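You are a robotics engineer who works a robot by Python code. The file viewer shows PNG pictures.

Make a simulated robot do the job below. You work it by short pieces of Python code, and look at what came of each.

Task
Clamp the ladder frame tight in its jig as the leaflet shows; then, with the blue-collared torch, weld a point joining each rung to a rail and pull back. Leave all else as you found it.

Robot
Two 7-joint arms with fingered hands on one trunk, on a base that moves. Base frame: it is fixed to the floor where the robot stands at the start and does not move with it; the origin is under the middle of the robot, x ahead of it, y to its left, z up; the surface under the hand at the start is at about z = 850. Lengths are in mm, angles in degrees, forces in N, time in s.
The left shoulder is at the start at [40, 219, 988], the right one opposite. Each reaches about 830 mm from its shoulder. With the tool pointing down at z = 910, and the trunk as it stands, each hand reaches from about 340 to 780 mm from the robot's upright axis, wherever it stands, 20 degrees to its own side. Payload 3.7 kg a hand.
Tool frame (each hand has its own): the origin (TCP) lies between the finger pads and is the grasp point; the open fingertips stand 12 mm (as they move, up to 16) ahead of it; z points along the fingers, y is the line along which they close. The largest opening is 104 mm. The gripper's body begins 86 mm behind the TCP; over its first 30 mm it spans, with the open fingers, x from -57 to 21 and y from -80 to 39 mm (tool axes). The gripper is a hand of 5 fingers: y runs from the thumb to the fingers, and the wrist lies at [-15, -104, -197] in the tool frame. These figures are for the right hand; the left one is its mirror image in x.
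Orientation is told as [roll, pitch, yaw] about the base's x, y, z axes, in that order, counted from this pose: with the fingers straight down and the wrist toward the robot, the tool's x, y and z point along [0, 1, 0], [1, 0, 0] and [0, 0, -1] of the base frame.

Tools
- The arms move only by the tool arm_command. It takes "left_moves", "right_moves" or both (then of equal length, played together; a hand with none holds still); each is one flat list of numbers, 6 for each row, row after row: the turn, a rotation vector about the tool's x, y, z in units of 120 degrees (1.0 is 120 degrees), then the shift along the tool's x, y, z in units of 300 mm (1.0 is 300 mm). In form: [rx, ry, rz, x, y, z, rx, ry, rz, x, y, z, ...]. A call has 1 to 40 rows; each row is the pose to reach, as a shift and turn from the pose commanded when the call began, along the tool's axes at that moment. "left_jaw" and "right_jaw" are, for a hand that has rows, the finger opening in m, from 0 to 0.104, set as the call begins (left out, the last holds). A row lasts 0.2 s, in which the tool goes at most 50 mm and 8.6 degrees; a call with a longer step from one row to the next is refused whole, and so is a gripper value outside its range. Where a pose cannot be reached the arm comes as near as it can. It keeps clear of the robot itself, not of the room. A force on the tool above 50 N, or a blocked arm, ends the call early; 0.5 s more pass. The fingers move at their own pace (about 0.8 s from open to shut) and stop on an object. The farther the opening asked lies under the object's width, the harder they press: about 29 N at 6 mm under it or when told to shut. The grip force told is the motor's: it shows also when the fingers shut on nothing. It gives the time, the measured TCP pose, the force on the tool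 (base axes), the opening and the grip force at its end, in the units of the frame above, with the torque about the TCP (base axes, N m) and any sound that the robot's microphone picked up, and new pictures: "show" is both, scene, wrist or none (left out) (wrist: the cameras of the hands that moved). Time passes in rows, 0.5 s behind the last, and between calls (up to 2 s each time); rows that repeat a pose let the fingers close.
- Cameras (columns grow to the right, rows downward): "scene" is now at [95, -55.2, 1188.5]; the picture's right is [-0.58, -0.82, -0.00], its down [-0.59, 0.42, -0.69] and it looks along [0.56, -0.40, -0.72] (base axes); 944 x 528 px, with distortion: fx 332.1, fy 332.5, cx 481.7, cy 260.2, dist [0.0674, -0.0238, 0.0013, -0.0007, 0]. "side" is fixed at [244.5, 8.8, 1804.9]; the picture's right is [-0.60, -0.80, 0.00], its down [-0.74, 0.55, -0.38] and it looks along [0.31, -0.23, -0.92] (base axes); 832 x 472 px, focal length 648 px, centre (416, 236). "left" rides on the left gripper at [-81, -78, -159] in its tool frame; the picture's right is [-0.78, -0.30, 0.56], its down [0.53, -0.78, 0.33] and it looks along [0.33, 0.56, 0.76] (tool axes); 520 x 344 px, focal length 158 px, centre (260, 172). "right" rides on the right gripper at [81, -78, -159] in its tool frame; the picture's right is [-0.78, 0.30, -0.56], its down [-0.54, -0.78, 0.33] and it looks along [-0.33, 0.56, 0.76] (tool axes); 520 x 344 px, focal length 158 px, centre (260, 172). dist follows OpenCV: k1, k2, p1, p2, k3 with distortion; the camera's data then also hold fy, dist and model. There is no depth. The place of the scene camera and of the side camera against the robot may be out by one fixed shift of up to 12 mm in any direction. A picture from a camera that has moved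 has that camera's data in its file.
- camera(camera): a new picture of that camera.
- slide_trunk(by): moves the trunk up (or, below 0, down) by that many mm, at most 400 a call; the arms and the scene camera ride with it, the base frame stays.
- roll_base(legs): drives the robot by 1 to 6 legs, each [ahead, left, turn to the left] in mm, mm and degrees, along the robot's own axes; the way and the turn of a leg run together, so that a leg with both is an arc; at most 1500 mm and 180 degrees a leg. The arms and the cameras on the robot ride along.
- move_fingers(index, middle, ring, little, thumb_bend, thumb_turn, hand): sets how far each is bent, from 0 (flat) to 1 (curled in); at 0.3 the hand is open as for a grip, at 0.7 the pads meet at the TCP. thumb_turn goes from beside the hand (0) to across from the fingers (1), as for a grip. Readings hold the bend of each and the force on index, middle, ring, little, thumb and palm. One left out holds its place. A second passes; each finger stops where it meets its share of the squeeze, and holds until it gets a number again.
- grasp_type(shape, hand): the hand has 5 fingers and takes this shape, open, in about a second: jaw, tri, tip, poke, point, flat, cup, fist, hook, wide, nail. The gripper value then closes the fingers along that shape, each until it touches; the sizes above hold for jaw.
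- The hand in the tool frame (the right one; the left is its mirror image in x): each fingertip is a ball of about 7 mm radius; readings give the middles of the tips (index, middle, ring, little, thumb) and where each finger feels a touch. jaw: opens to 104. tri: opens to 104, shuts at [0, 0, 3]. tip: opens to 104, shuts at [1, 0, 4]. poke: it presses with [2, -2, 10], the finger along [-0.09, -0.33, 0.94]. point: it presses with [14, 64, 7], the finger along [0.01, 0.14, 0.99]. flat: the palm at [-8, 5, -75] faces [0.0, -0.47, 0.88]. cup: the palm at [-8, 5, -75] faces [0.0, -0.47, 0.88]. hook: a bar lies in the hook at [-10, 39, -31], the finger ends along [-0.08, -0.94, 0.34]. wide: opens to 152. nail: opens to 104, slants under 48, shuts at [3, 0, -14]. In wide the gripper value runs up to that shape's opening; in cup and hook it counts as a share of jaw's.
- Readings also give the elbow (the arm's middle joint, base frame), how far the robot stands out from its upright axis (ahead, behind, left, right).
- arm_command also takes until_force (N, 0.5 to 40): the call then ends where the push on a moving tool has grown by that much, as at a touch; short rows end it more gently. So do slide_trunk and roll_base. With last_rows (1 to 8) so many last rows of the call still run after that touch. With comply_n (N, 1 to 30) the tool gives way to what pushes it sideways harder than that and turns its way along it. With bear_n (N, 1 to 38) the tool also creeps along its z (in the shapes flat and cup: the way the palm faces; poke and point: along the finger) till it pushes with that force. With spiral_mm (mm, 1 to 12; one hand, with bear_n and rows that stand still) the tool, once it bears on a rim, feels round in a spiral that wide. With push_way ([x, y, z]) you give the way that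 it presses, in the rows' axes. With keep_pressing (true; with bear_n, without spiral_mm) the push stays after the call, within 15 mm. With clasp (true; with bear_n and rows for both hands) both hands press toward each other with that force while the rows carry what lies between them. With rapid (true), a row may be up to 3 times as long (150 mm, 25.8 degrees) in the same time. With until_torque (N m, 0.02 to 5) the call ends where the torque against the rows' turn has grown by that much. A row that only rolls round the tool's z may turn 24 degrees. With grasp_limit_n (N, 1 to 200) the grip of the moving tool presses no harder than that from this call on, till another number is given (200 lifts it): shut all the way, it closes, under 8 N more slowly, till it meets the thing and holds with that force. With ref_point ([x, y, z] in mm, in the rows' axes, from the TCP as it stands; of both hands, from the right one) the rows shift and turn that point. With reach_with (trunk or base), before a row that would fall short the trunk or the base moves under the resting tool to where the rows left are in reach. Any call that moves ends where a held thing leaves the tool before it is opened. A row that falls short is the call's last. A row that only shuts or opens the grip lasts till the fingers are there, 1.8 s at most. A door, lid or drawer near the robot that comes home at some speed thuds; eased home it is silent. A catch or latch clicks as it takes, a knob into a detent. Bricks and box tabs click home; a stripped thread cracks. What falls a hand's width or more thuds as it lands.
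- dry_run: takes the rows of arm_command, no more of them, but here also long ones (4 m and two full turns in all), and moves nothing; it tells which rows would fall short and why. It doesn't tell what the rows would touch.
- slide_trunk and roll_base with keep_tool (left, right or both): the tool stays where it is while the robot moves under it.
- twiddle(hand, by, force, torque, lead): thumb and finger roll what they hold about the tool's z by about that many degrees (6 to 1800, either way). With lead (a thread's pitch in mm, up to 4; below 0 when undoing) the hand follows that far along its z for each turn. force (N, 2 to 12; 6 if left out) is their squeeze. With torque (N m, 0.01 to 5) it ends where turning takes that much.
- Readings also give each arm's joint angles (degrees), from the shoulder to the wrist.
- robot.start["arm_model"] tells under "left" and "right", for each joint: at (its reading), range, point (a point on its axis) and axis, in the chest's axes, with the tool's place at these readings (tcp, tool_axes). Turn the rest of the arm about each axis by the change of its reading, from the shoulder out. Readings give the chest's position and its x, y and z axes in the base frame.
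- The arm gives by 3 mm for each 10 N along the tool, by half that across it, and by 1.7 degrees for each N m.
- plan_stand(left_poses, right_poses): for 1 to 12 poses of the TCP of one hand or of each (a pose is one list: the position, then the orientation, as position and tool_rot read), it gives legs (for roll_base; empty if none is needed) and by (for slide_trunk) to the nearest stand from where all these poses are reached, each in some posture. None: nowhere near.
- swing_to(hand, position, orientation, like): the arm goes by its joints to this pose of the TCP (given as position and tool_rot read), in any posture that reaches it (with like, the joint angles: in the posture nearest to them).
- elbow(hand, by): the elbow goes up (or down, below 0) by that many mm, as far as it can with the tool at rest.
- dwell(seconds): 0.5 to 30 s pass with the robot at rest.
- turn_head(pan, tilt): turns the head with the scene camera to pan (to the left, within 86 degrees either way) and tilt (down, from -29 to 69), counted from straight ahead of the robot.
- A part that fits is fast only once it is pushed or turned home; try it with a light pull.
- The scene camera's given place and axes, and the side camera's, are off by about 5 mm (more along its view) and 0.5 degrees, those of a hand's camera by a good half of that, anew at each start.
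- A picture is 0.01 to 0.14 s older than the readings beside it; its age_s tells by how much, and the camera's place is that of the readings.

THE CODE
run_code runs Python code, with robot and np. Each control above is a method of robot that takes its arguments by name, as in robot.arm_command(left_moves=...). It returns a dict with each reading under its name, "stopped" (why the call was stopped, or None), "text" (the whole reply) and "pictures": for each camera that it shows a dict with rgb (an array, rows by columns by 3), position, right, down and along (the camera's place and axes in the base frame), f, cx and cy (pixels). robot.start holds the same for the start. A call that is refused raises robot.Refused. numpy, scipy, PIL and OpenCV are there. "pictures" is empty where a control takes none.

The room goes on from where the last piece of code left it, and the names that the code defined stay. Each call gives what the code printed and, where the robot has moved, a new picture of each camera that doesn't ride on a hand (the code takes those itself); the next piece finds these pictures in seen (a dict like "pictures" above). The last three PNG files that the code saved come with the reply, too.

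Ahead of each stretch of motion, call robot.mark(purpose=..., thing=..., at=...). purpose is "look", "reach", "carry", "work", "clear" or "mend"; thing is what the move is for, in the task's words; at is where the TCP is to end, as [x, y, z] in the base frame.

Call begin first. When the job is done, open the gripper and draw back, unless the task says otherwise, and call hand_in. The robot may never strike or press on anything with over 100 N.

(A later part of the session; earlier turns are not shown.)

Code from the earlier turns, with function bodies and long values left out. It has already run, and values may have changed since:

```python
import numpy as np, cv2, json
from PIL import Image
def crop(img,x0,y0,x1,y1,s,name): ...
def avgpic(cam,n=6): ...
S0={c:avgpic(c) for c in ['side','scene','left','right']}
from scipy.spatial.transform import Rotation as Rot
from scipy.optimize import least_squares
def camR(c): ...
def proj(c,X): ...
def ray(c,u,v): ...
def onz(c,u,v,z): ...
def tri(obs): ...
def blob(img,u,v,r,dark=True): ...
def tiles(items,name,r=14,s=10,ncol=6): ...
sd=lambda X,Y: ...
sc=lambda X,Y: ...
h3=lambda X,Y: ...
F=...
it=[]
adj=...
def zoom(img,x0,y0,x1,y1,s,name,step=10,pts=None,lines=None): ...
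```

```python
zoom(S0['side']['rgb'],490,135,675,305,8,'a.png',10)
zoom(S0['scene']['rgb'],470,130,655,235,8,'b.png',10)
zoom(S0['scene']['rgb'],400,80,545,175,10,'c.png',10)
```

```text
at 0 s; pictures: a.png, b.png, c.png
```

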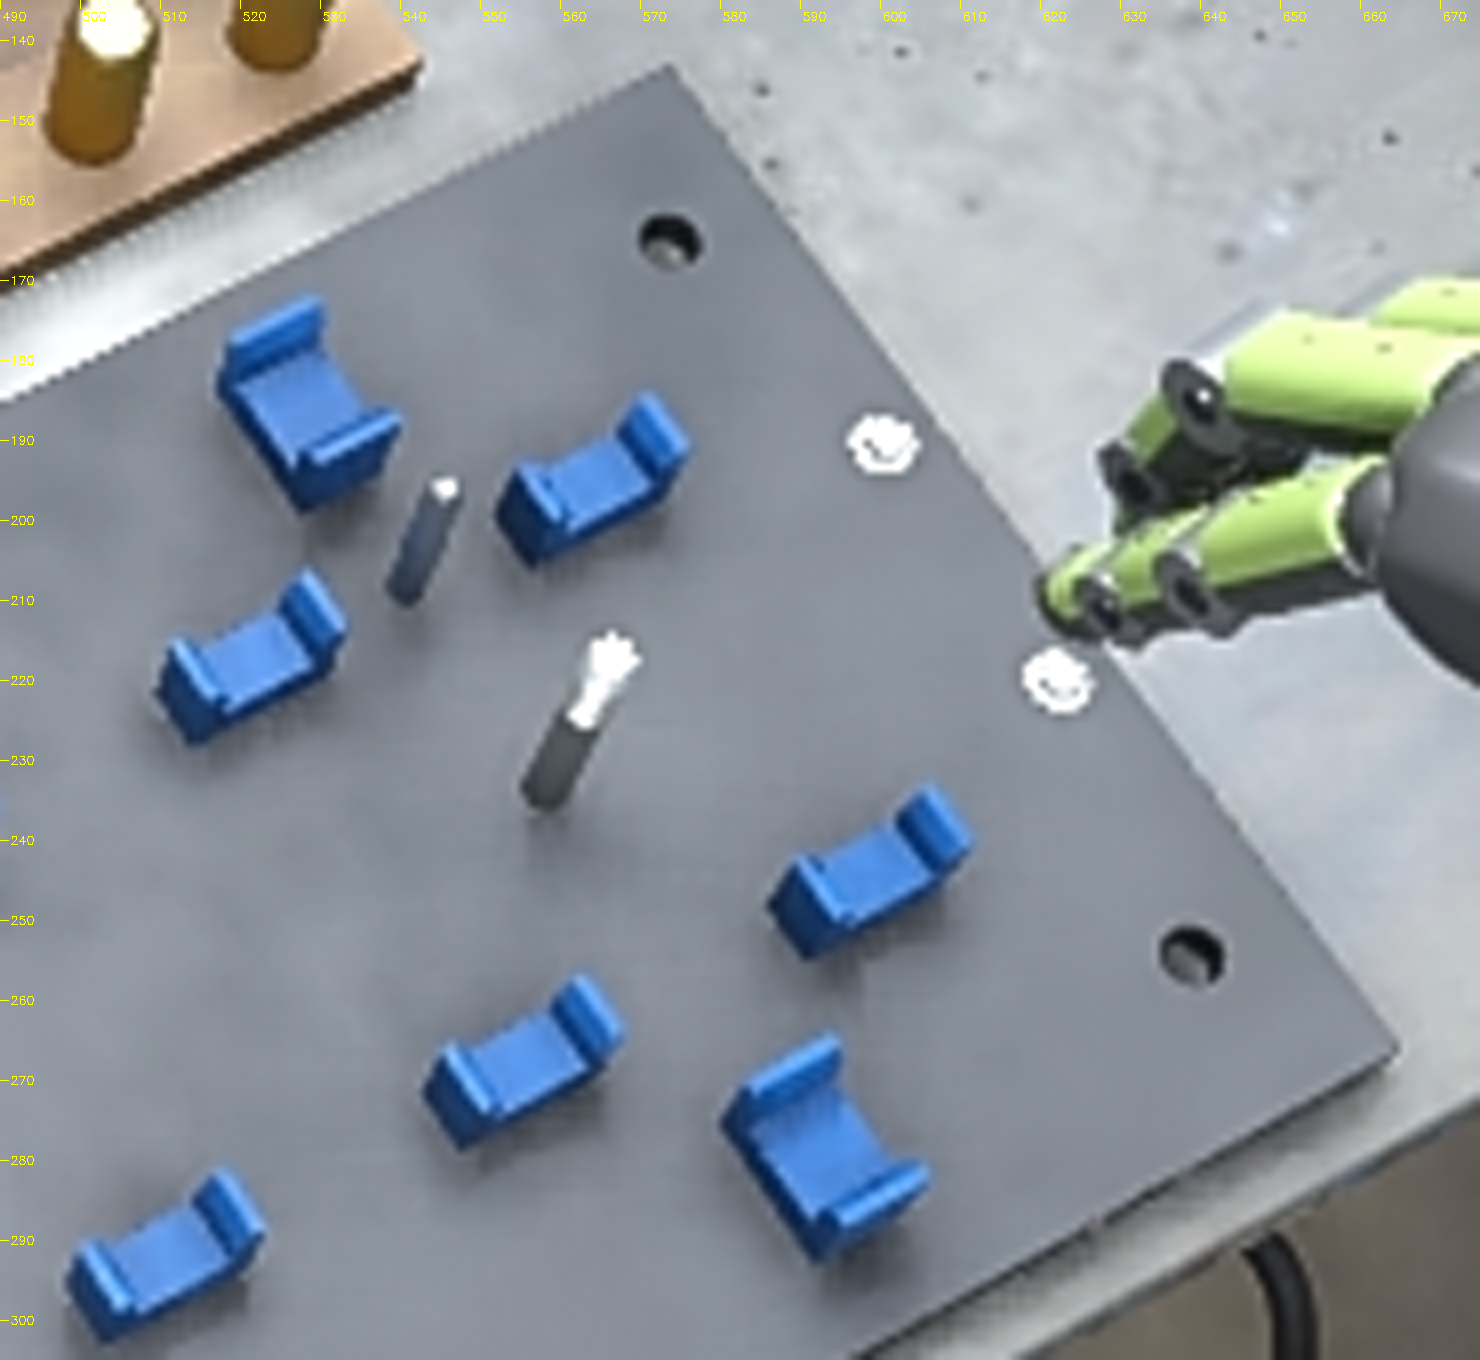

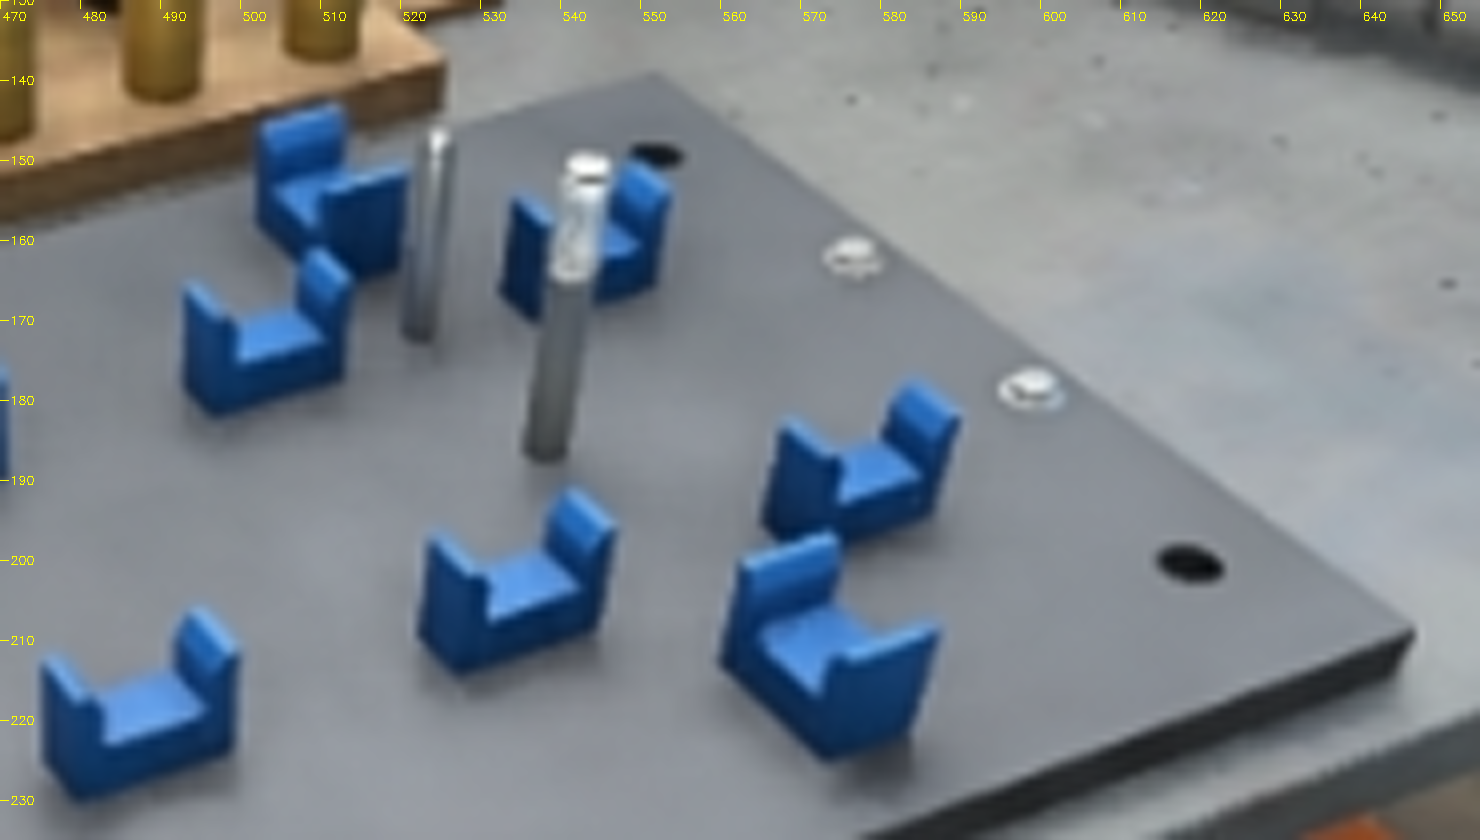

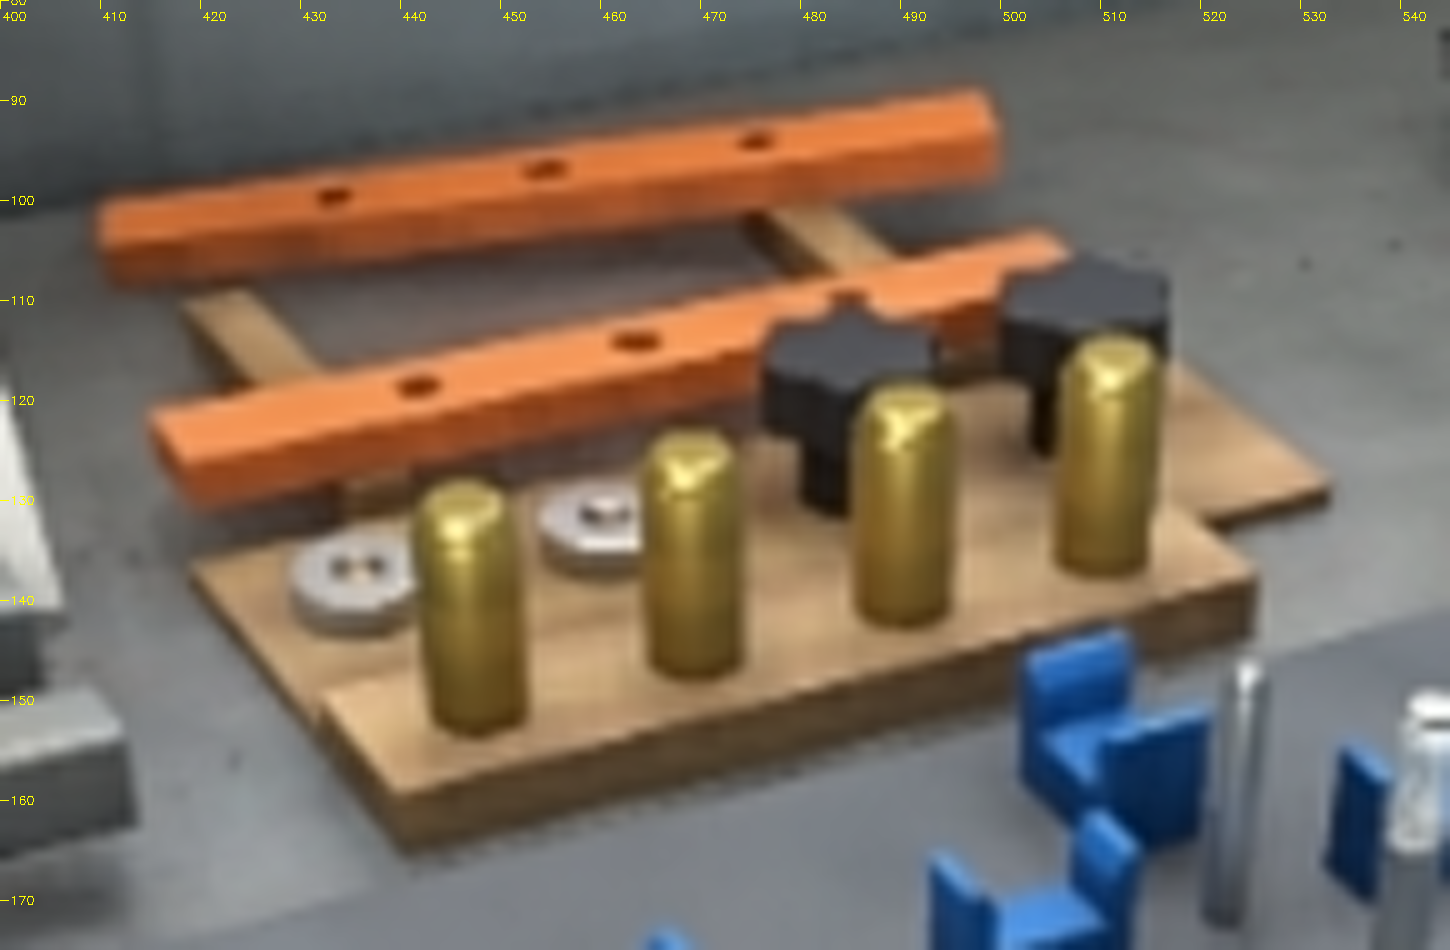

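```python
def Z(x0,y0,s): return lambda X,Y:np.array([x0+X/s,y0+Y/s])
sA=Z(310,215,7);sB=Z(490,135,8);sC=Z(370,20,7);cA=Z(290,165,8);cB=Z(470,130,8);cC=Z(400,80,10);lA=Z(310,0,4)
def add(k,**o): F.setdefault(k,{}).update({c:np.array(v,float) for c,v in o.items()})
add('cNL',side=sA(610,1418),scene=cA(311,1316),right=h3(131,325))
add('cFL',side=sA(76,399),scene=cA(80,312),left=lA(45,748),right=h3(457,201))
add('cFR',side=sB(670,63),scene=cB(655,71))
add('cNR',side=sB(1400,1047),scene=cB(1416,628))
add('sLt',side=sA(807,540),scene=cA(790,216))
add('sLb',side=sA(805,631),scene=cA(860,517))
add('gLt',side=sA(689,365),scene=cA(730,155),left=lA(470,788))
add('gLb',side=sA(693,437),scene=cA(778,362))
add('sRt',side=sB(612,657),scene=cB(589,163))
add('sRb',side=sB(544,792),scene=cB(545,450))
add('gRt',side=sB(446,487),scene=cB(439,133))
add('gRb',side=sB(405,592),scene=cB(419,333))
add('B1a',side=sC(481,631),scene=cC(418,386),left=lA(610,109))
add('B1b',side=sC(662,549),scene=cC(636,342))
add('B1c',side=sC(838,468),scene=cC(848,298))
add('B2a',side=sC(342,261),scene=cC(334,196))
add('B2b',side=sC(537,227),scene=cC(545,169))
add('B2c',side=sC(731,191),scene=cC(756,141))
add('B1FL',side=sC(257,692),scene=cC(149,413),left=lA(420,199))
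add('B1NL',side=sC(307,768),scene=cC(191,467),left=lA(458,221))
add('B1FR',side=sC(1007,347),scene=cC(1046,228))
add('B2FL',side=sC(121,262),scene=cC(97,204));add('B2NL',side=sC(135,343),scene=cC(103,247))
add('B2FR',side=sC(938,114),scene=cC(985,88));add('B2NR',side=sC(960,191),scene=cC(1001,127))
add('W1',side=sC(461,878),scene=cC(358,567),left=lA(589,253));add('W2',side=sC(658,786),scene=cC(606,514),left=lA(793,150))
add('K1',side=sC(862,637),scene=cC(850,350));add('K2',side=sC(1057,540),scene=cC(1084,293))
for i,(a,b) in enumerate(zip([(600,993),(771,909),(940,827),(1106,745)],[(463,499),(688,448),(905,400),(1113,352)])): add('P%dt'%(i+1),side=sC(*a),scene=cC(*b))
for i,(a,b) in enumerate(zip([(593,1075),(758,993),(921,911),(1082,830)],[(479,712),(695,657),(904,605),(1102,556)])): add('P%db'%(i+1),side=sC(*a),scene=cC(*b))
add('P1t',left=lA(808,245))
add('tFL',side=sC(305,838),scene=cC(189,570),left=lA(451,271));add('tNR',side=sC(1268,672),scene=cC(1333,484))
add('kNL',side=sC(540,1195),scene=cC(399,795),left=lA(679,427));add('kNR',side=sC(1211,857),scene=cC(1260,574));add('kFL',side=sC(458,1060),scene=cC(322,695),left=lA(592,358))

# views: name -> (cam type, raw picture dict); obs: feature -> {view: px}
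VIEW={c:(c,S0[c]) for c in S0}
CAL={c:np.zeros(6) for c in S0}
def corr(c,p,cal=None):
    d=CAL[c] if cal is None else cal
    R=camR(p);q=dict(p)
    q['position']=np.array(p['position'])+R.T@d[:3]
    R2=Rot.from_rotvec(np.radians(d[3:])).as_matrix().T@R
    q['right'],q['down'],q['along']=R2
    return q
JN=['cx','cy','z','yaw','ha','hb','ca','cb','ba','bb','bz','sb','sh','ga','gh']
J=dict(zip(JN,[442,-286,866,-8.2,91,209,120,232,30,222,2,120,62,45,52]))
def jw(a,b,z=0,j=None):
    j=j or J;t=np.radians(j['yaw'])
    return np.array([j['cx']+a*np.cos(t)-b*np.sin(t),j['cy']+a*np.sin(t)+b*np.cos(t),j['z']+z])
def wj(X,j=None):
    j=j or J;t=np.radians(j['yaw']);d=np.array(X,float)-[j['cx'],j['cy'],j['z']]
    return np.array([d[0]*np.cos(t)+d[1]*np.sin(t),-d[0]*np.sin(t)+d[1]*np.cos(t),d[2]])
def jigpts(j):
    o={}
    for n,sa in(('N',-1),('F',1)):
        for m,sb in(('L',1),('R',-1)):
            o['h'+n+m]=jw(sa*j['ha'],sb*j['hb'],0,j);o['c'+n+m]=jw(sa*j['ca'],sb*j['cb'],0,j);o['b'+n+m]=jw(sa*j['ba'],sb*j['bb'],j['bz'],j)
    for m,sb in(('L',1),('R',-1)):
        o['s'+m+'t']=jw(0,sb*j['sb'],j['sh'],j);o['s'+m+'b']=jw(0,sb*j['sb'],0,j)
        o['g'+m+'t']=jw(j['ga'],sb*j['sb'],j['gh'],j);o['g'+m+'b']=jw(j['ga'],sb*j['sb'],0,j)
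    return o
PT={};KNOWN={};EXTRA=[]
SIG={'side':.35,'scene':.35,'left':.45,'right':.6}
def BA(verbose=True):
    global J
    jp=jigpts(J);free=[k for k in F if k not in jp and k not in KNOWN and len(F[k])>1]
    for k in free:
        if k not in PT: PT[k]=tri([(corr(*VIEW[v]),p) for v,p in F[k].items()])[0]
    cams=list(CAL)
    x0=np.r_[np.concatenate([CAL[c] for c in cams]),[J[n] for n in JN],np.concatenate([PT[k] for k in free])]
    byv={v:[k for k in F if v in F[k] and (k in jp or k in free or k in KNOWN)] for v in VIEW}
    def un(x):
        cal={c:x[6*i:6*i+6] for i,c in enumerate(cams)};j=dict(zip(JN,x[24:24+len(JN)]))
        pts=jigpts(j);pts.update({k:x[24+len(JN)+3*i:][:3] for i,k in enumerate(free)});pts.update(KNOWN)
        return cal,j,pts
    def res(x,rep=False):
        cal,j,pts=un(x);r=[]
        for v,ks in byv.items():
            if not ks: continue
            c,p=VIEW[v];e=proj(corr(c,p,cal[c]),[pts[k] for k in ks])-np.array([F[k][v] for k in ks])
            r.append(e.ravel()/SIG[c])
            if rep: print(v,len(ks),'rms %.2f'%np.sqrt((e**2).mean()),[(k,np.round(ee,1).tolist()) for k,ee in zip(ks,e) if np.abs(ee).max()>1.0])
        for c in cams:
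            r.append(cal[c]/(np.array([8,8,9,.5,.5,.5]) if c in('side','scene') else np.array([2.5,2.5,3,.3,.3,.3])))
        for f in EXTRA: r.append(np.atleast_1d(f(j,pts)))
        return np.concatenate(r)
    s=least_squares(res,x0,loss='soft_l1',f_scale=2,x_scale='jac')
    cal,J,pts=un(s.x);CAL.update(cal);PT.update(pts)
    if verbose:
        res(s.x,True);print({c:np.round(v,2).tolist() for c,v in CAL.items()});print({k:round(float(v),2) for k,v in J.items()})
        cov=np.linalg.pinv(s.jac.T@s.jac);print('sd jig',np.sqrt(np.diag(cov))[24:30])
BA()
for k in PT:
    if k not in jigpts(J): print(k,PT[k],wj(PT[k]))
```

```text
side 50 rms 0.12 []
scene 50 rms 0.16 []
left 14 rms 0.27 []
right 10 rms 0.33 []
{'side': [0.72, 0.08, -1.44, 0.02, -0.09, 0.54], 'scene': [1.25, 4.59, 8.5, -0.45, 0.06, -0.19], 'left': [-1.65, 1.05, -1.52, -0.22, 0.09, -0.1], 'right': [0.88, 0.14, 2.26, -0.31, 0.13, 0.0]}
{'cx': 444.12, 'cy': -287.98, 'z': 858.36, 'yaw': -8.41, 'ha': 90.49, 'hb': 211.92, 'ca': 125.2, 'cb': 235.74, 'ba': 30.19, 'bb': 222.83, 'bz': 1.73, 'sb': 120.67, 'sh': 64.71, 'ga': 50.34, 'gh': 46.62}
sd jig [2.43 2.42 4.35 0.2  0.88 2.01]
B1a [ 717.62 -395.5   868.78] [286.29 -66.36  10.42]
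B1b [ 709.87 -445.28  868.3 ] [ 285.9  -116.75    9.95]
B1c [ 701.78 -495.07  868.3 ] [ 285.18 -167.18    9.94]
B2a [ 831.24 -439.31  860.43] [405.09 -93.09   2.07]
B2b [ 806.71 -482.97  864.84] [ 387.21 -139.86    6.48]
B2c [ 783.   -527.01  868.94] [ 370.2  -186.89   10.58]
B1FL [ 737.58 -341.76  868.33] [298.17 -10.28   9.98]
B1NL [ 713.95 -339.02  867.61] [274.4  -11.03   9.25]
B1FR [ 703.23 -551.08  869.67] [ 294.81 -222.38   11.31]
B2FL [ 868.16 -396.02  856.17] [435.29 -44.87  -2.19]
B2NL [ 845.58 -384.64  856.12] [411.28 -36.91  -2.24]
B2FR [ 766.55 -581.53  874.01] [ 361.9  -243.24   15.65]
B2NR [ 744.48 -569.81  874.54] [ 338.35 -234.87   16.18]
W1 [ 670.1  -352.1   860.89] [232.93 -30.38   2.54]
W2 [ 660.69 -405.38  861.27] [231.41 -84.47   2.91]
K1 [ 654.11 -461.11  882.33] [ 233.06 -140.55   23.97]
K2 [ 646.22 -515.76  883.21] [ 233.24 -195.77   24.86]
P1t [ 609.   -343.15  900.76] [171.18 -30.46  42.4 ]
P2t [ 602.34 -387.69  901.21] [171.1  -75.5   42.85]
P3t [ 595.51 -432.33  901.05] [ 170.87 -120.66   42.7 ]
P4t [ 588.93 -477.12  901.02] [ 170.91 -165.92   42.67]
P1b [ 609.7  -343.95  859.76] [171.99 -31.15   1.4 ]
P2b [ 602.87 -388.53  860.27] [171.75 -76.25   1.92]
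P3b [ 596.42 -433.73  860.16] [ 171.98 -121.91    1.8 ]
P4b [ 590.19 -479.    859.72] [ 172.44 -167.6     1.37]
tFL [ 706.08 -332.59  851.49] [265.67  -5.81  -6.87]
tNR [ 599.24 -549.3   851.6 ] [ 191.67 -235.82   -6.76]
kNL [ 592.6  -315.01  859.36] [150.84  -5.02   1.01]
kNR [ 565.33 -498.69  860.27] [ 150.72 -190.71    1.91]
kFL [ 631.84 -321.65  859.74] [190.63  -5.85   1.38]
at 0 s; pictures: none, as the robot has not moved
```

```python
EXTRA[:]=[lambda j,p:[(j['ha']-90)/.25,(j['sb']-120)/.3,(j['ga']-50)/.25]]
BA()
C={c:corr(c,S0[c]) for c in S0}
print('robot in jig',wj([0,0,0]))
zoom(S0['scene']['rgb'],120,330,640,528,3,'a.png',20)
zoom(S0['right']['rgb'],0,80,330,344,4.5,'b.png',20)
zoom(S0['side']['rgb'],380,230,832,472,3,'c.png',20)
```

```text
side 50 rms 0.12 []
scene 50 rms 0.16 []
left 14 rms 0.27 []
right 10 rms 0.34 []
{'side': [1.18, 0.23, 1.64, 0.02, -0.09, 0.55], 'scene': [0.98, 3.27, 9.16, -0.45, 0.07, -0.18], 'left': [-1.43, 1.26, -2.41, -0.22, 0.11, -0.09], 'right': [0.68, -0.31, 2.51, -0.27, 0.11, 0.03]}
{'cx': 443.55, 'cy': -287.38, 'z': 860.52, 'yaw': -8.41, 'ha': 90.0, 'hb': 210.79, 'ca': 124.54, 'cb': 234.47, 'ba': 30.03, 'bb': 221.63, 'bz': 1.71, 'sb': 120.02, 'sh': 64.36, 'ga': 50.04, 'gh': 46.39}
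sd jig [2.24 2.17 2.34 0.2  0.2  0.48]
robot in jig [-480.82  219.38 -860.52]
at 0 s; pictures: a.png, b.png, c.png
```

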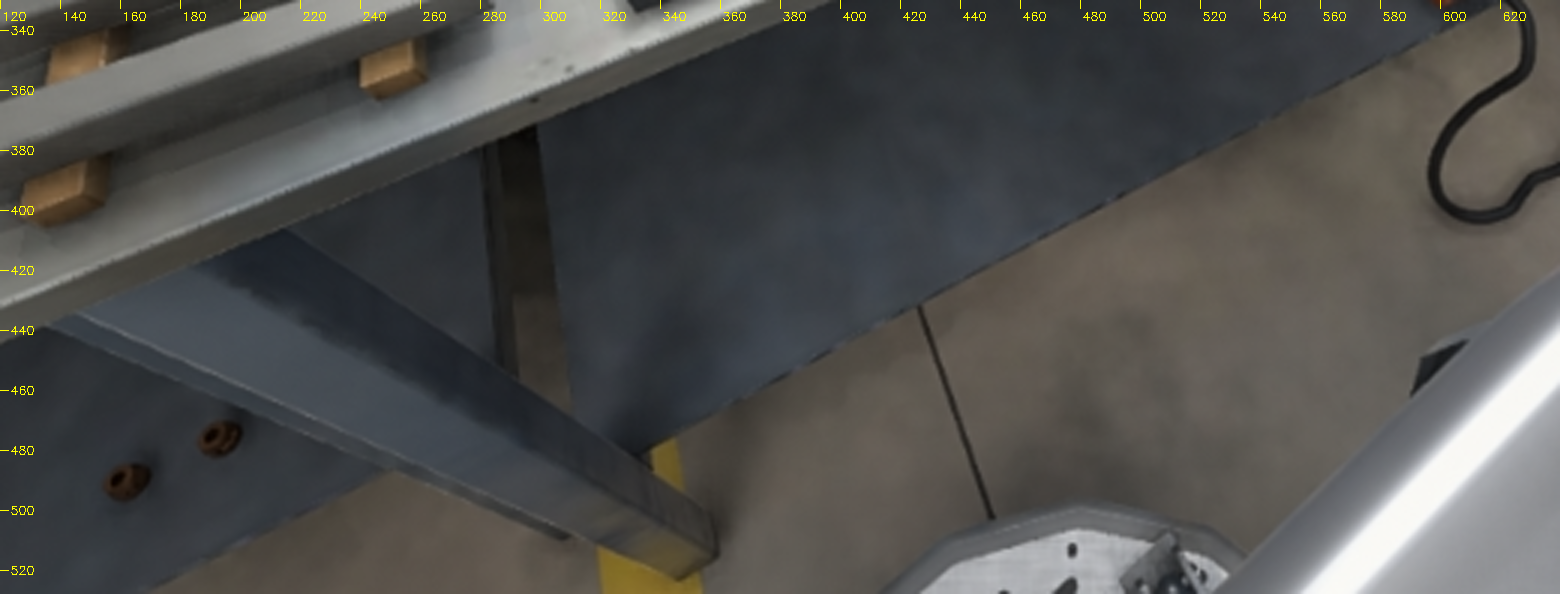

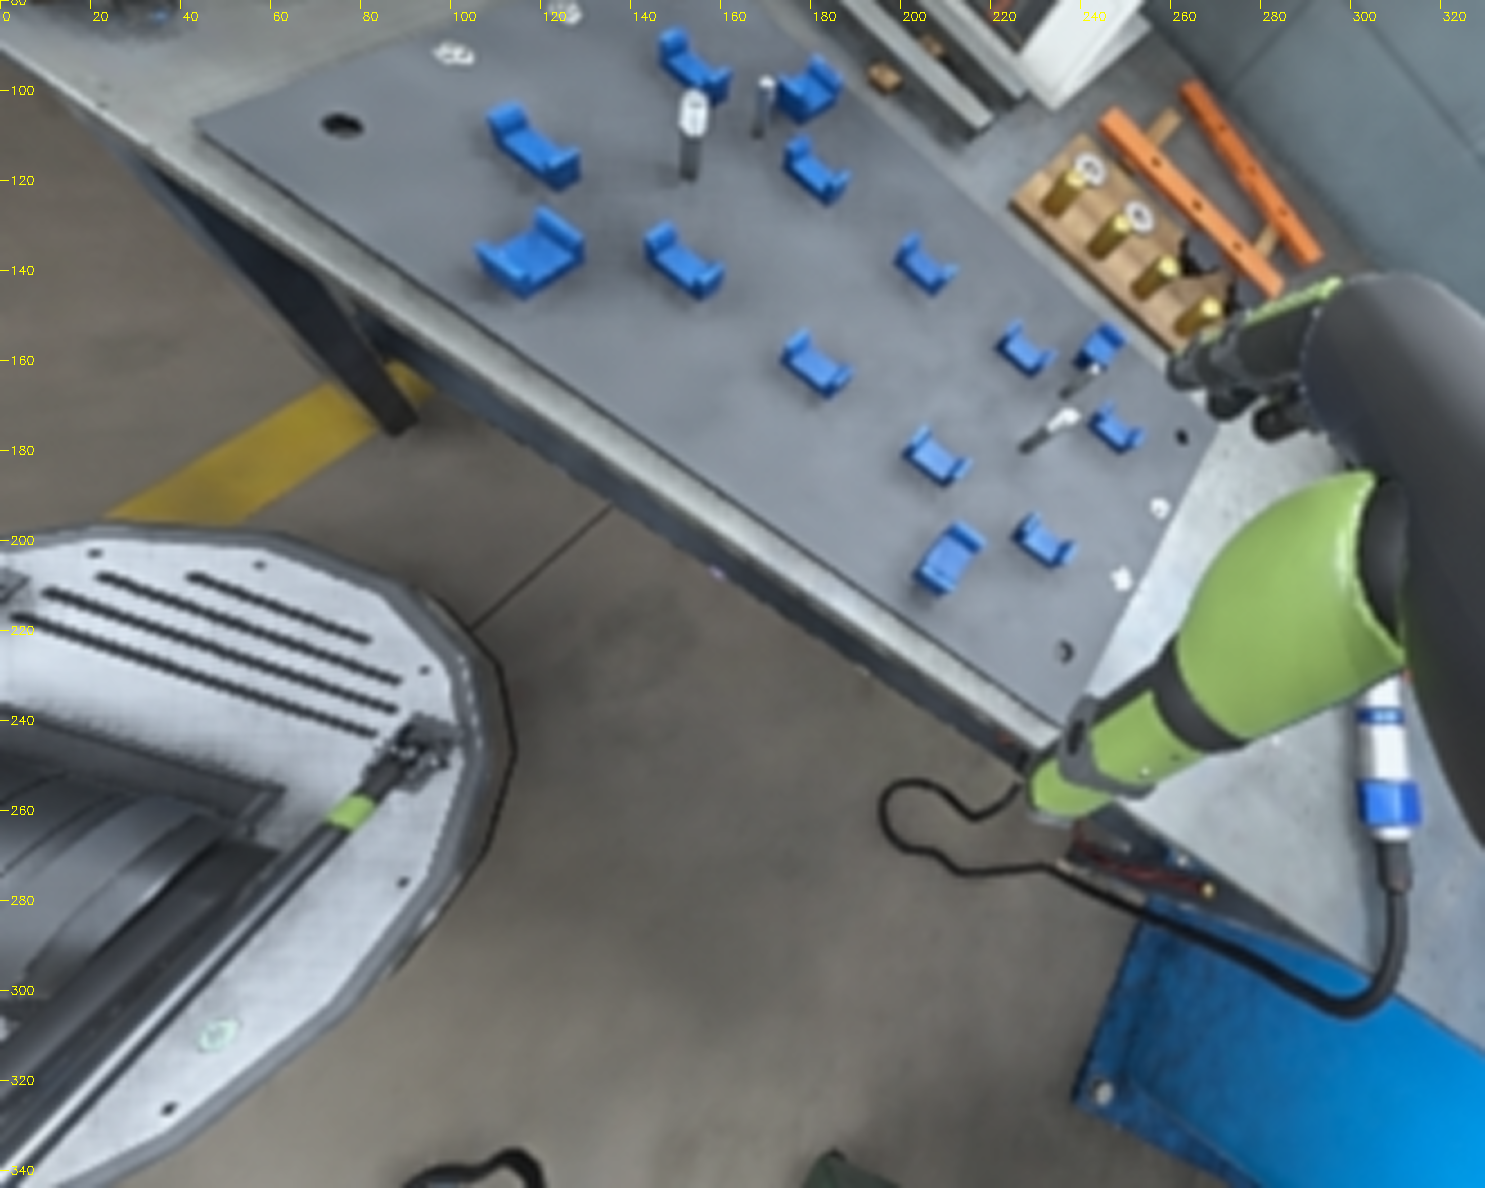

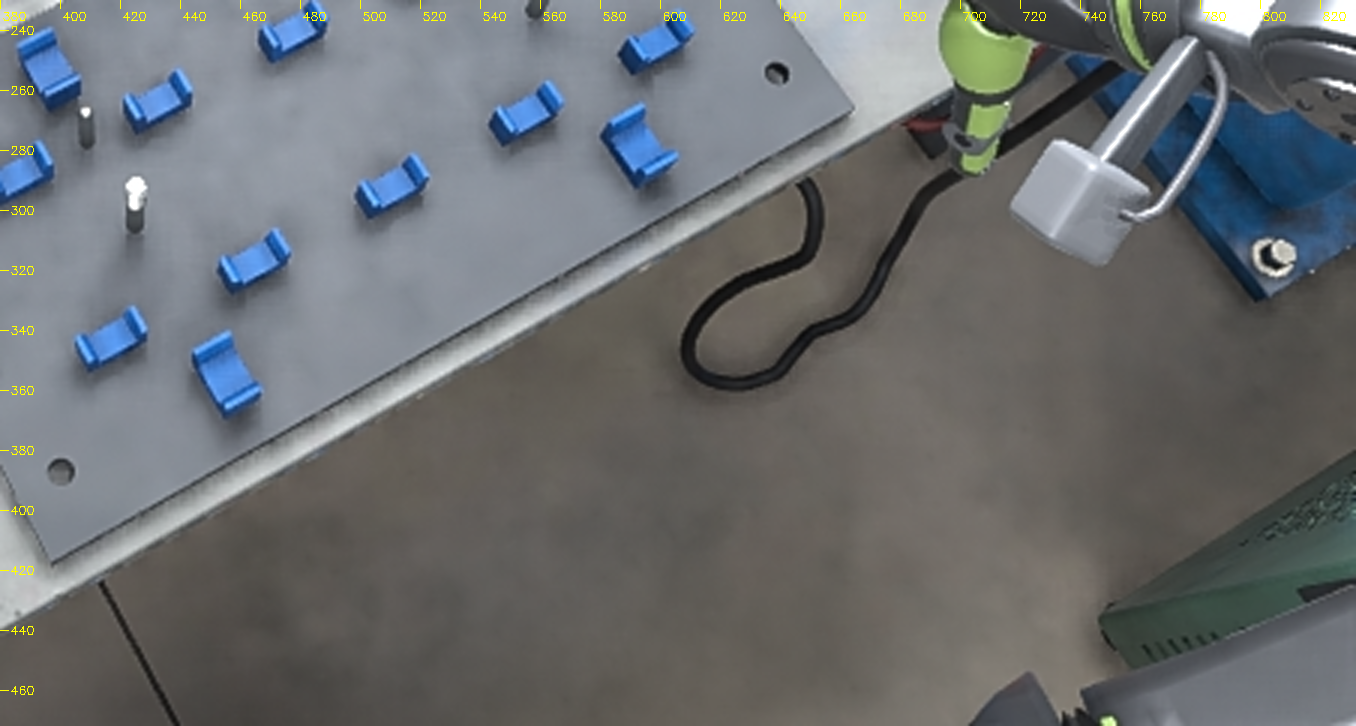

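```python
X,e=tri([(C['scene'],(477.3,513.3)),(C['right'],(94.4,228.7))]);print('base screw',X,e)
X,e=tri([(C['scene'],(510,512)),(C['right'],(97,241))]);print('strut foot',X,e)
for z in (150,200,250,300):
    print(z,[onz(C['right'],u,v,z)[:2].round() .tolist() for u,v in [(20,196),(60,198.5),(90,208),(110,227),(114.5,246),(108,270),(88,296),(40,330)]])
print('leg foot',[wj(onz(C['scene'],u,v,0)).round() for u,v in[(347,523),(359,515)]],wj(onz(C['right'],88,177,0)))
print('right leg foot',wj(onz(C['scene'],648.5,339.5,0)),wj(onz(C['side'],690,282,0)))
for z in (150,200,250): print('shelf',z,[wj(onz(C['scene'],u,v,z)).round() for u,v in[(346,476),(500,392),(600,340)]])
print('table edge',[wj(onz(C['side'],u,v,849)).round() for u,v in[(410,424),(560,339),(690,267)]])
print('table corner',[wj(onz(C['scene'],u,v,849)).round() for u,v in[(48,459),(858,139),(630,57)]])
print('cable loop',[wj(onz(C['side'],u,v,5)).round() for u,v in[(607,346),(625,358),(665,335)]])
print('green thing',[(wj(onz(C['side'],u,v,0)).round(),onz(C['side'],u,v,0).round()) for u,v in[(747,440),(760,452)]])
print('pillar',[(wj(onz(C['side'],u,v,0)).round()) for u,v in[(800,330),(735,250)]])
zoom(S0['scene']['rgb'],60,130,430,420,4,'a.png',20)
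zoom(S0['side']['rgb'],150,150,430,472,4.5,'b.png',20)
```

```text
base screw [ 192.75 -116.2   261.08] [array([0., 0.]), array([ 0., -0.])]
strut foot [ 154.35 -166.35  318.78] [array([-2.1, -1.6]), array([-0.4,  1.3])]
150 [[208.0, 201.0], [253.0, 96.0], [262.0, -19.0], [218.0, -142.0], [152.0, -212.0], [58.0, -253.0], [-44.0, -250.0], [-164.0, -186.0]]
200 [[209.0, 178.0], [252.0, 78.0], [260.0, -32.0], [218.0, -149.0], [155.0, -216.0], [65.0, -256.0], [-32.0, -253.0], [-147.0, -192.0]]
250 [[209.0, 155.0], [250.0, 60.0], [258.0, -45.0], [218.0, -157.0], [158.0, -221.0], [72.0, -259.0], [-20.0, -256.0], [-130.0, -197.0]]
300 [[210.0, 132.0], [249.0, 41.0], [257.0, -59.0], [219.0, -165.0], [161.0, -226.0], [79.0, -261.0], [-8.0, -259.0], [-113.0, -203.0]]
leg foot [array([ -98.,  446., -861.]), array([ -96.,  413., -861.])] [ -98.16  417.5  -860.52]
right leg foot [ -62.12 -720.91 -860.52] [ -94.37 -721.15 -860.52]
shelf 150 [array([ -37.,  396., -711.]), array([ -33.,  -63., -711.]), array([ -31., -458., -711.])]
shelf 200 [array([ -53.,  385., -661.]), array([ -50.,  -51., -661.]), array([ -48., -427., -661.])]
shelf 250 [array([ -69.,  375., -611.]), array([ -66.,  -40., -611.]), array([ -65., -396., -611.])]
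table edge [array([-140.,  222.,  -12.]), array([-141.,  -33.,  -12.]), array([-144., -273.,  -12.])]
table corner [array([-138.,  468.,  -12.]), array([-139., -773.,  -12.]), array([ 455., -752.,  -12.])]
cable loop [array([-133., -398., -856.]), array([-185., -422., -856.]), array([-186., -559., -856.])]
green thing [(array([-520., -577., -861.]), array([-155., -783.,    0.])), (array([-560., -588., -861.]), array([-196., -787.,    0.]))]
pillar [array([-359., -904., -861.]), array([ -79., -901., -861.])]
at 0 s; pictures: a.png, b.png
```

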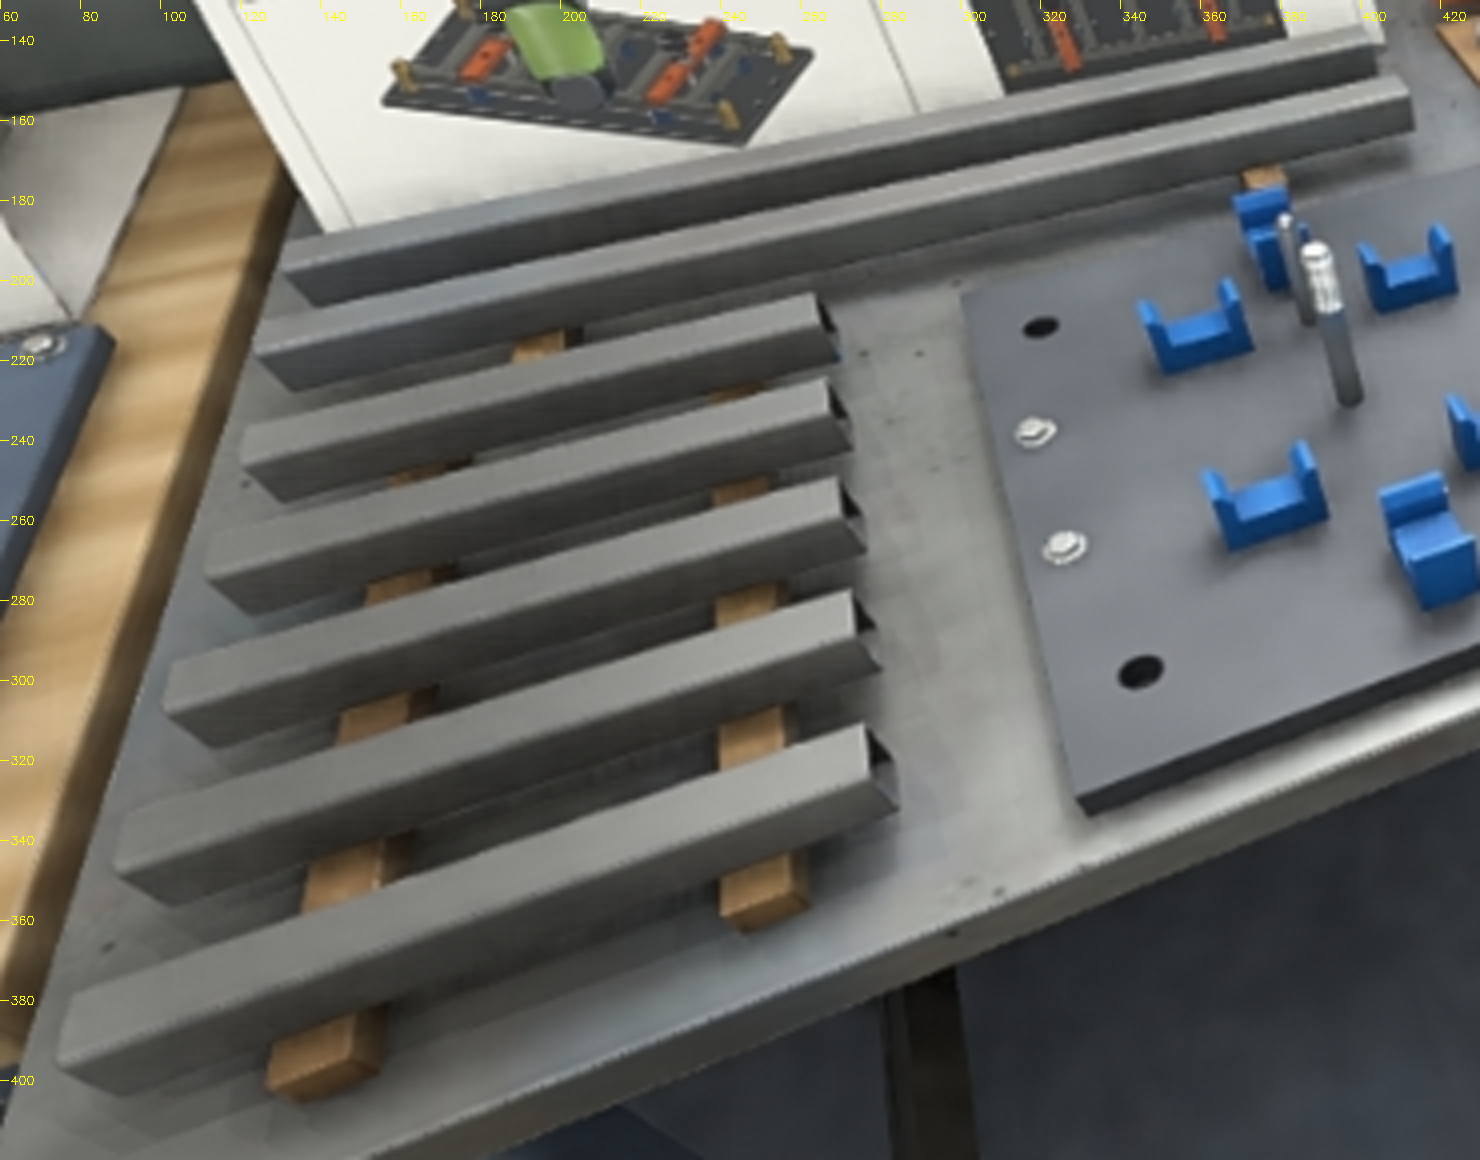

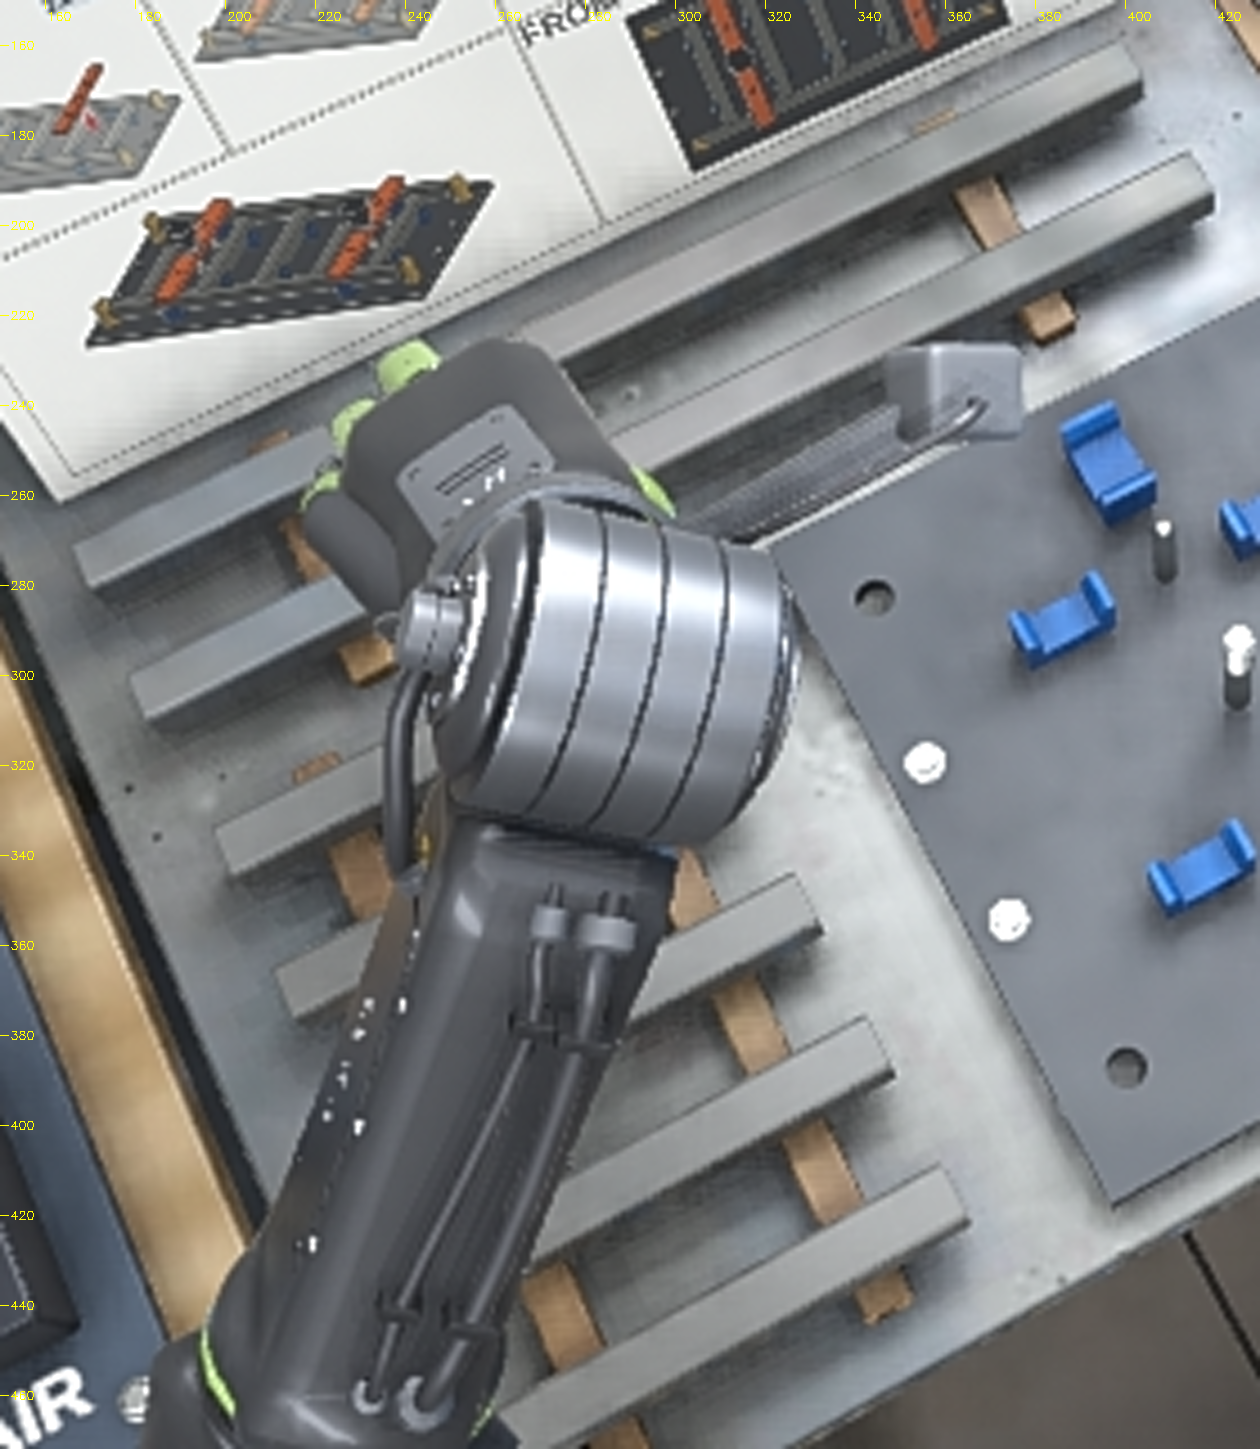

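```python
ca=Z(60,130,4);sb_=Z(150,150,4.5)
T={'R2NL':((281,272),(88,584)),'R2NR':((1375,48),(1141,77)),'R2FR':((1370,27),(1122,43)),'R1NL':((254,356),(147,718)),'R1NR':((1410,97),(1214,187)),'R1FR':((1399,75),(1192,151)),
'G5NL':((240,463),(229,874)),'G4NL':((205,578),(293,1018)),'G3FR':((836,476),(792,873)),'G3NR':((845,522),(814,914)),'G2FR':((853,590),(864,1016)),'G2NR':((856,642),(888,1059)),'G1FR':((863,722),(938,1163)),'G1NR':((870,784),(962,1209))}
for k,(a,b) in T.items():
    X,e=tri([(C['scene'],ca(*a)),(C['side'],sb_(*b))]);print(k,wj(X),e)
def ortho(c,a0,a1,b0,b1,z,s,name=None,step=20,rects=(),circs=(),img=None):
    # picture: up = +a, left = +b
    Hh,W=int((a1-a0)*s),int((b1-b0)*s)
    bb,aa=np.meshgrid(b1-(np.arange(W)+.5)/s,a1-(np.arange(Hh)+.5)/s)
    t=np.radians(J['yaw'])
    X=np.stack([J['cx']+aa*np.cos(t)-bb*np.sin(t),J['cy']+aa*np.sin(t)+bb*np.cos(t),np.full(aa.shape,J['z']+z)],-1).reshape(-1,3)
    uv=(proj(c,X)-.5).astype(np.float32)
    uv[((X-c['position'])@c['along'])<1]=-100
    uv=uv.reshape(Hh,W,2)
    o=cv2.remap(c['rgb'] if img is None else img,uv[...,0],uv[...,1],cv2.INTER_CUBIC)
    if step:
        for b in range(int(np.ceil(b0/step))*step,int(b1),step):
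            x=int((b1-b)*s);cv2.line(o,(x,0),(x,8),(255,255,0),1);cv2.putText(o,str(b),(x+2,20),0,.4,(255,255,0),1)
        for a in range(int(np.ceil(a0/step))*step,int(a1),step):
            y=int((a1-a)*s);cv2.line(o,(0,y),(8,y),(255,255,0),1);cv2.putText(o,str(a),(10,y+4),0,.4,(255,255,0),1)
    px=lambda a,b:[((b1-b)*s-.5)*16,((a1-a)*s-.5)*16]
    for r in rects:
        a,b,la,lb=r[:4];th=np.radians(r[4]) if len(r)>4 else 0
        q=[px(a+i*la/2*np.cos(th)-k*lb/2*np.sin(th),b+i*la/2*np.sin(th)+k*lb/2*np.cos(th)) for i,k in((1,1),(1,-1),(-1,-1),(-1,1))]
        cv2.polylines(o,[np.round(q).astype(np.int32)],True,(255,0,0),1,cv2.LINE_AA,4)
    for a,b,r in circs:
        cv2.circle(o,tuple(np.round(px(a,b)).astype(int).tolist()),int(r*s*16),(255,0,0),1,cv2.LINE_AA,4)
    if name: Image.fromarray(o).save(name)
    return o
def save(a,name): Image.fromarray(a).save(name)
ortho(C['scene'],-140,260,20,470,19,3.2,'a.png')
ortho(C['side'],-140,260,20,470,19,3.2,'b.png')
ortho(C['side'],-130,130,-240,240,10,3.2,'c.png');
```

```text
R2NL [216.46 440.8   16.62] [array([ 0.6, -0.3]), array([-0.3,  0.4])]
R2NR [215.89  38.88  14.19] [array([-0.2,  0.1]), array([ 0.2, -0.1])]
R2FR [229.82  37.58  17.35] [array([-0.9,  0.3]), array([ 1. , -0.4])]
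R1NL [162.67 440.14  17.49] [array([ 0.7, -0.3]), array([-0.4,  0.4])]
R1NR [163.74  38.68  15.94] [array([ 0.3, -0.1]), array([-0.3,  0.1])]
R1FR [178.64  38.74  18.91] [array([-0.,  0.]), array([ 0., -0.])]
G5NL [101.08 434.95  18.13] [array([-0.,  0.]), array([ 0., -0.])]
G4NL [ 47.96 434.42  18.52] [array([ 0.2, -0.1]), array([-0.1,  0.1])]
G3FR [ 13.46 276.26  19.02] [array([-0.1,  0. ]), array([ 0., -0.])]
G3NR [ -0.39 276.79  12.13] [array([ 0.6, -0.3]), array([-0.4,  0.4])]
G2FR [-38.26 275.97  17.88] [array([-0.4,  0.2]), array([ 0.2, -0.2])]
G2NR [-53.47 276.87  12.92] [array([ 1. , -0.6]), array([-0.5,  0.6])]
G1FR [-90.13 276.36  18.8 ] [array([-0.1,  0. ]), array([ 0., -0.])]
G1NR [-105.53  277.3    12.46] [array([ 1. , -0.7]), array([-0.5,  0.6])]
at 0 s; pictures: a.png, b.png, c.png
```

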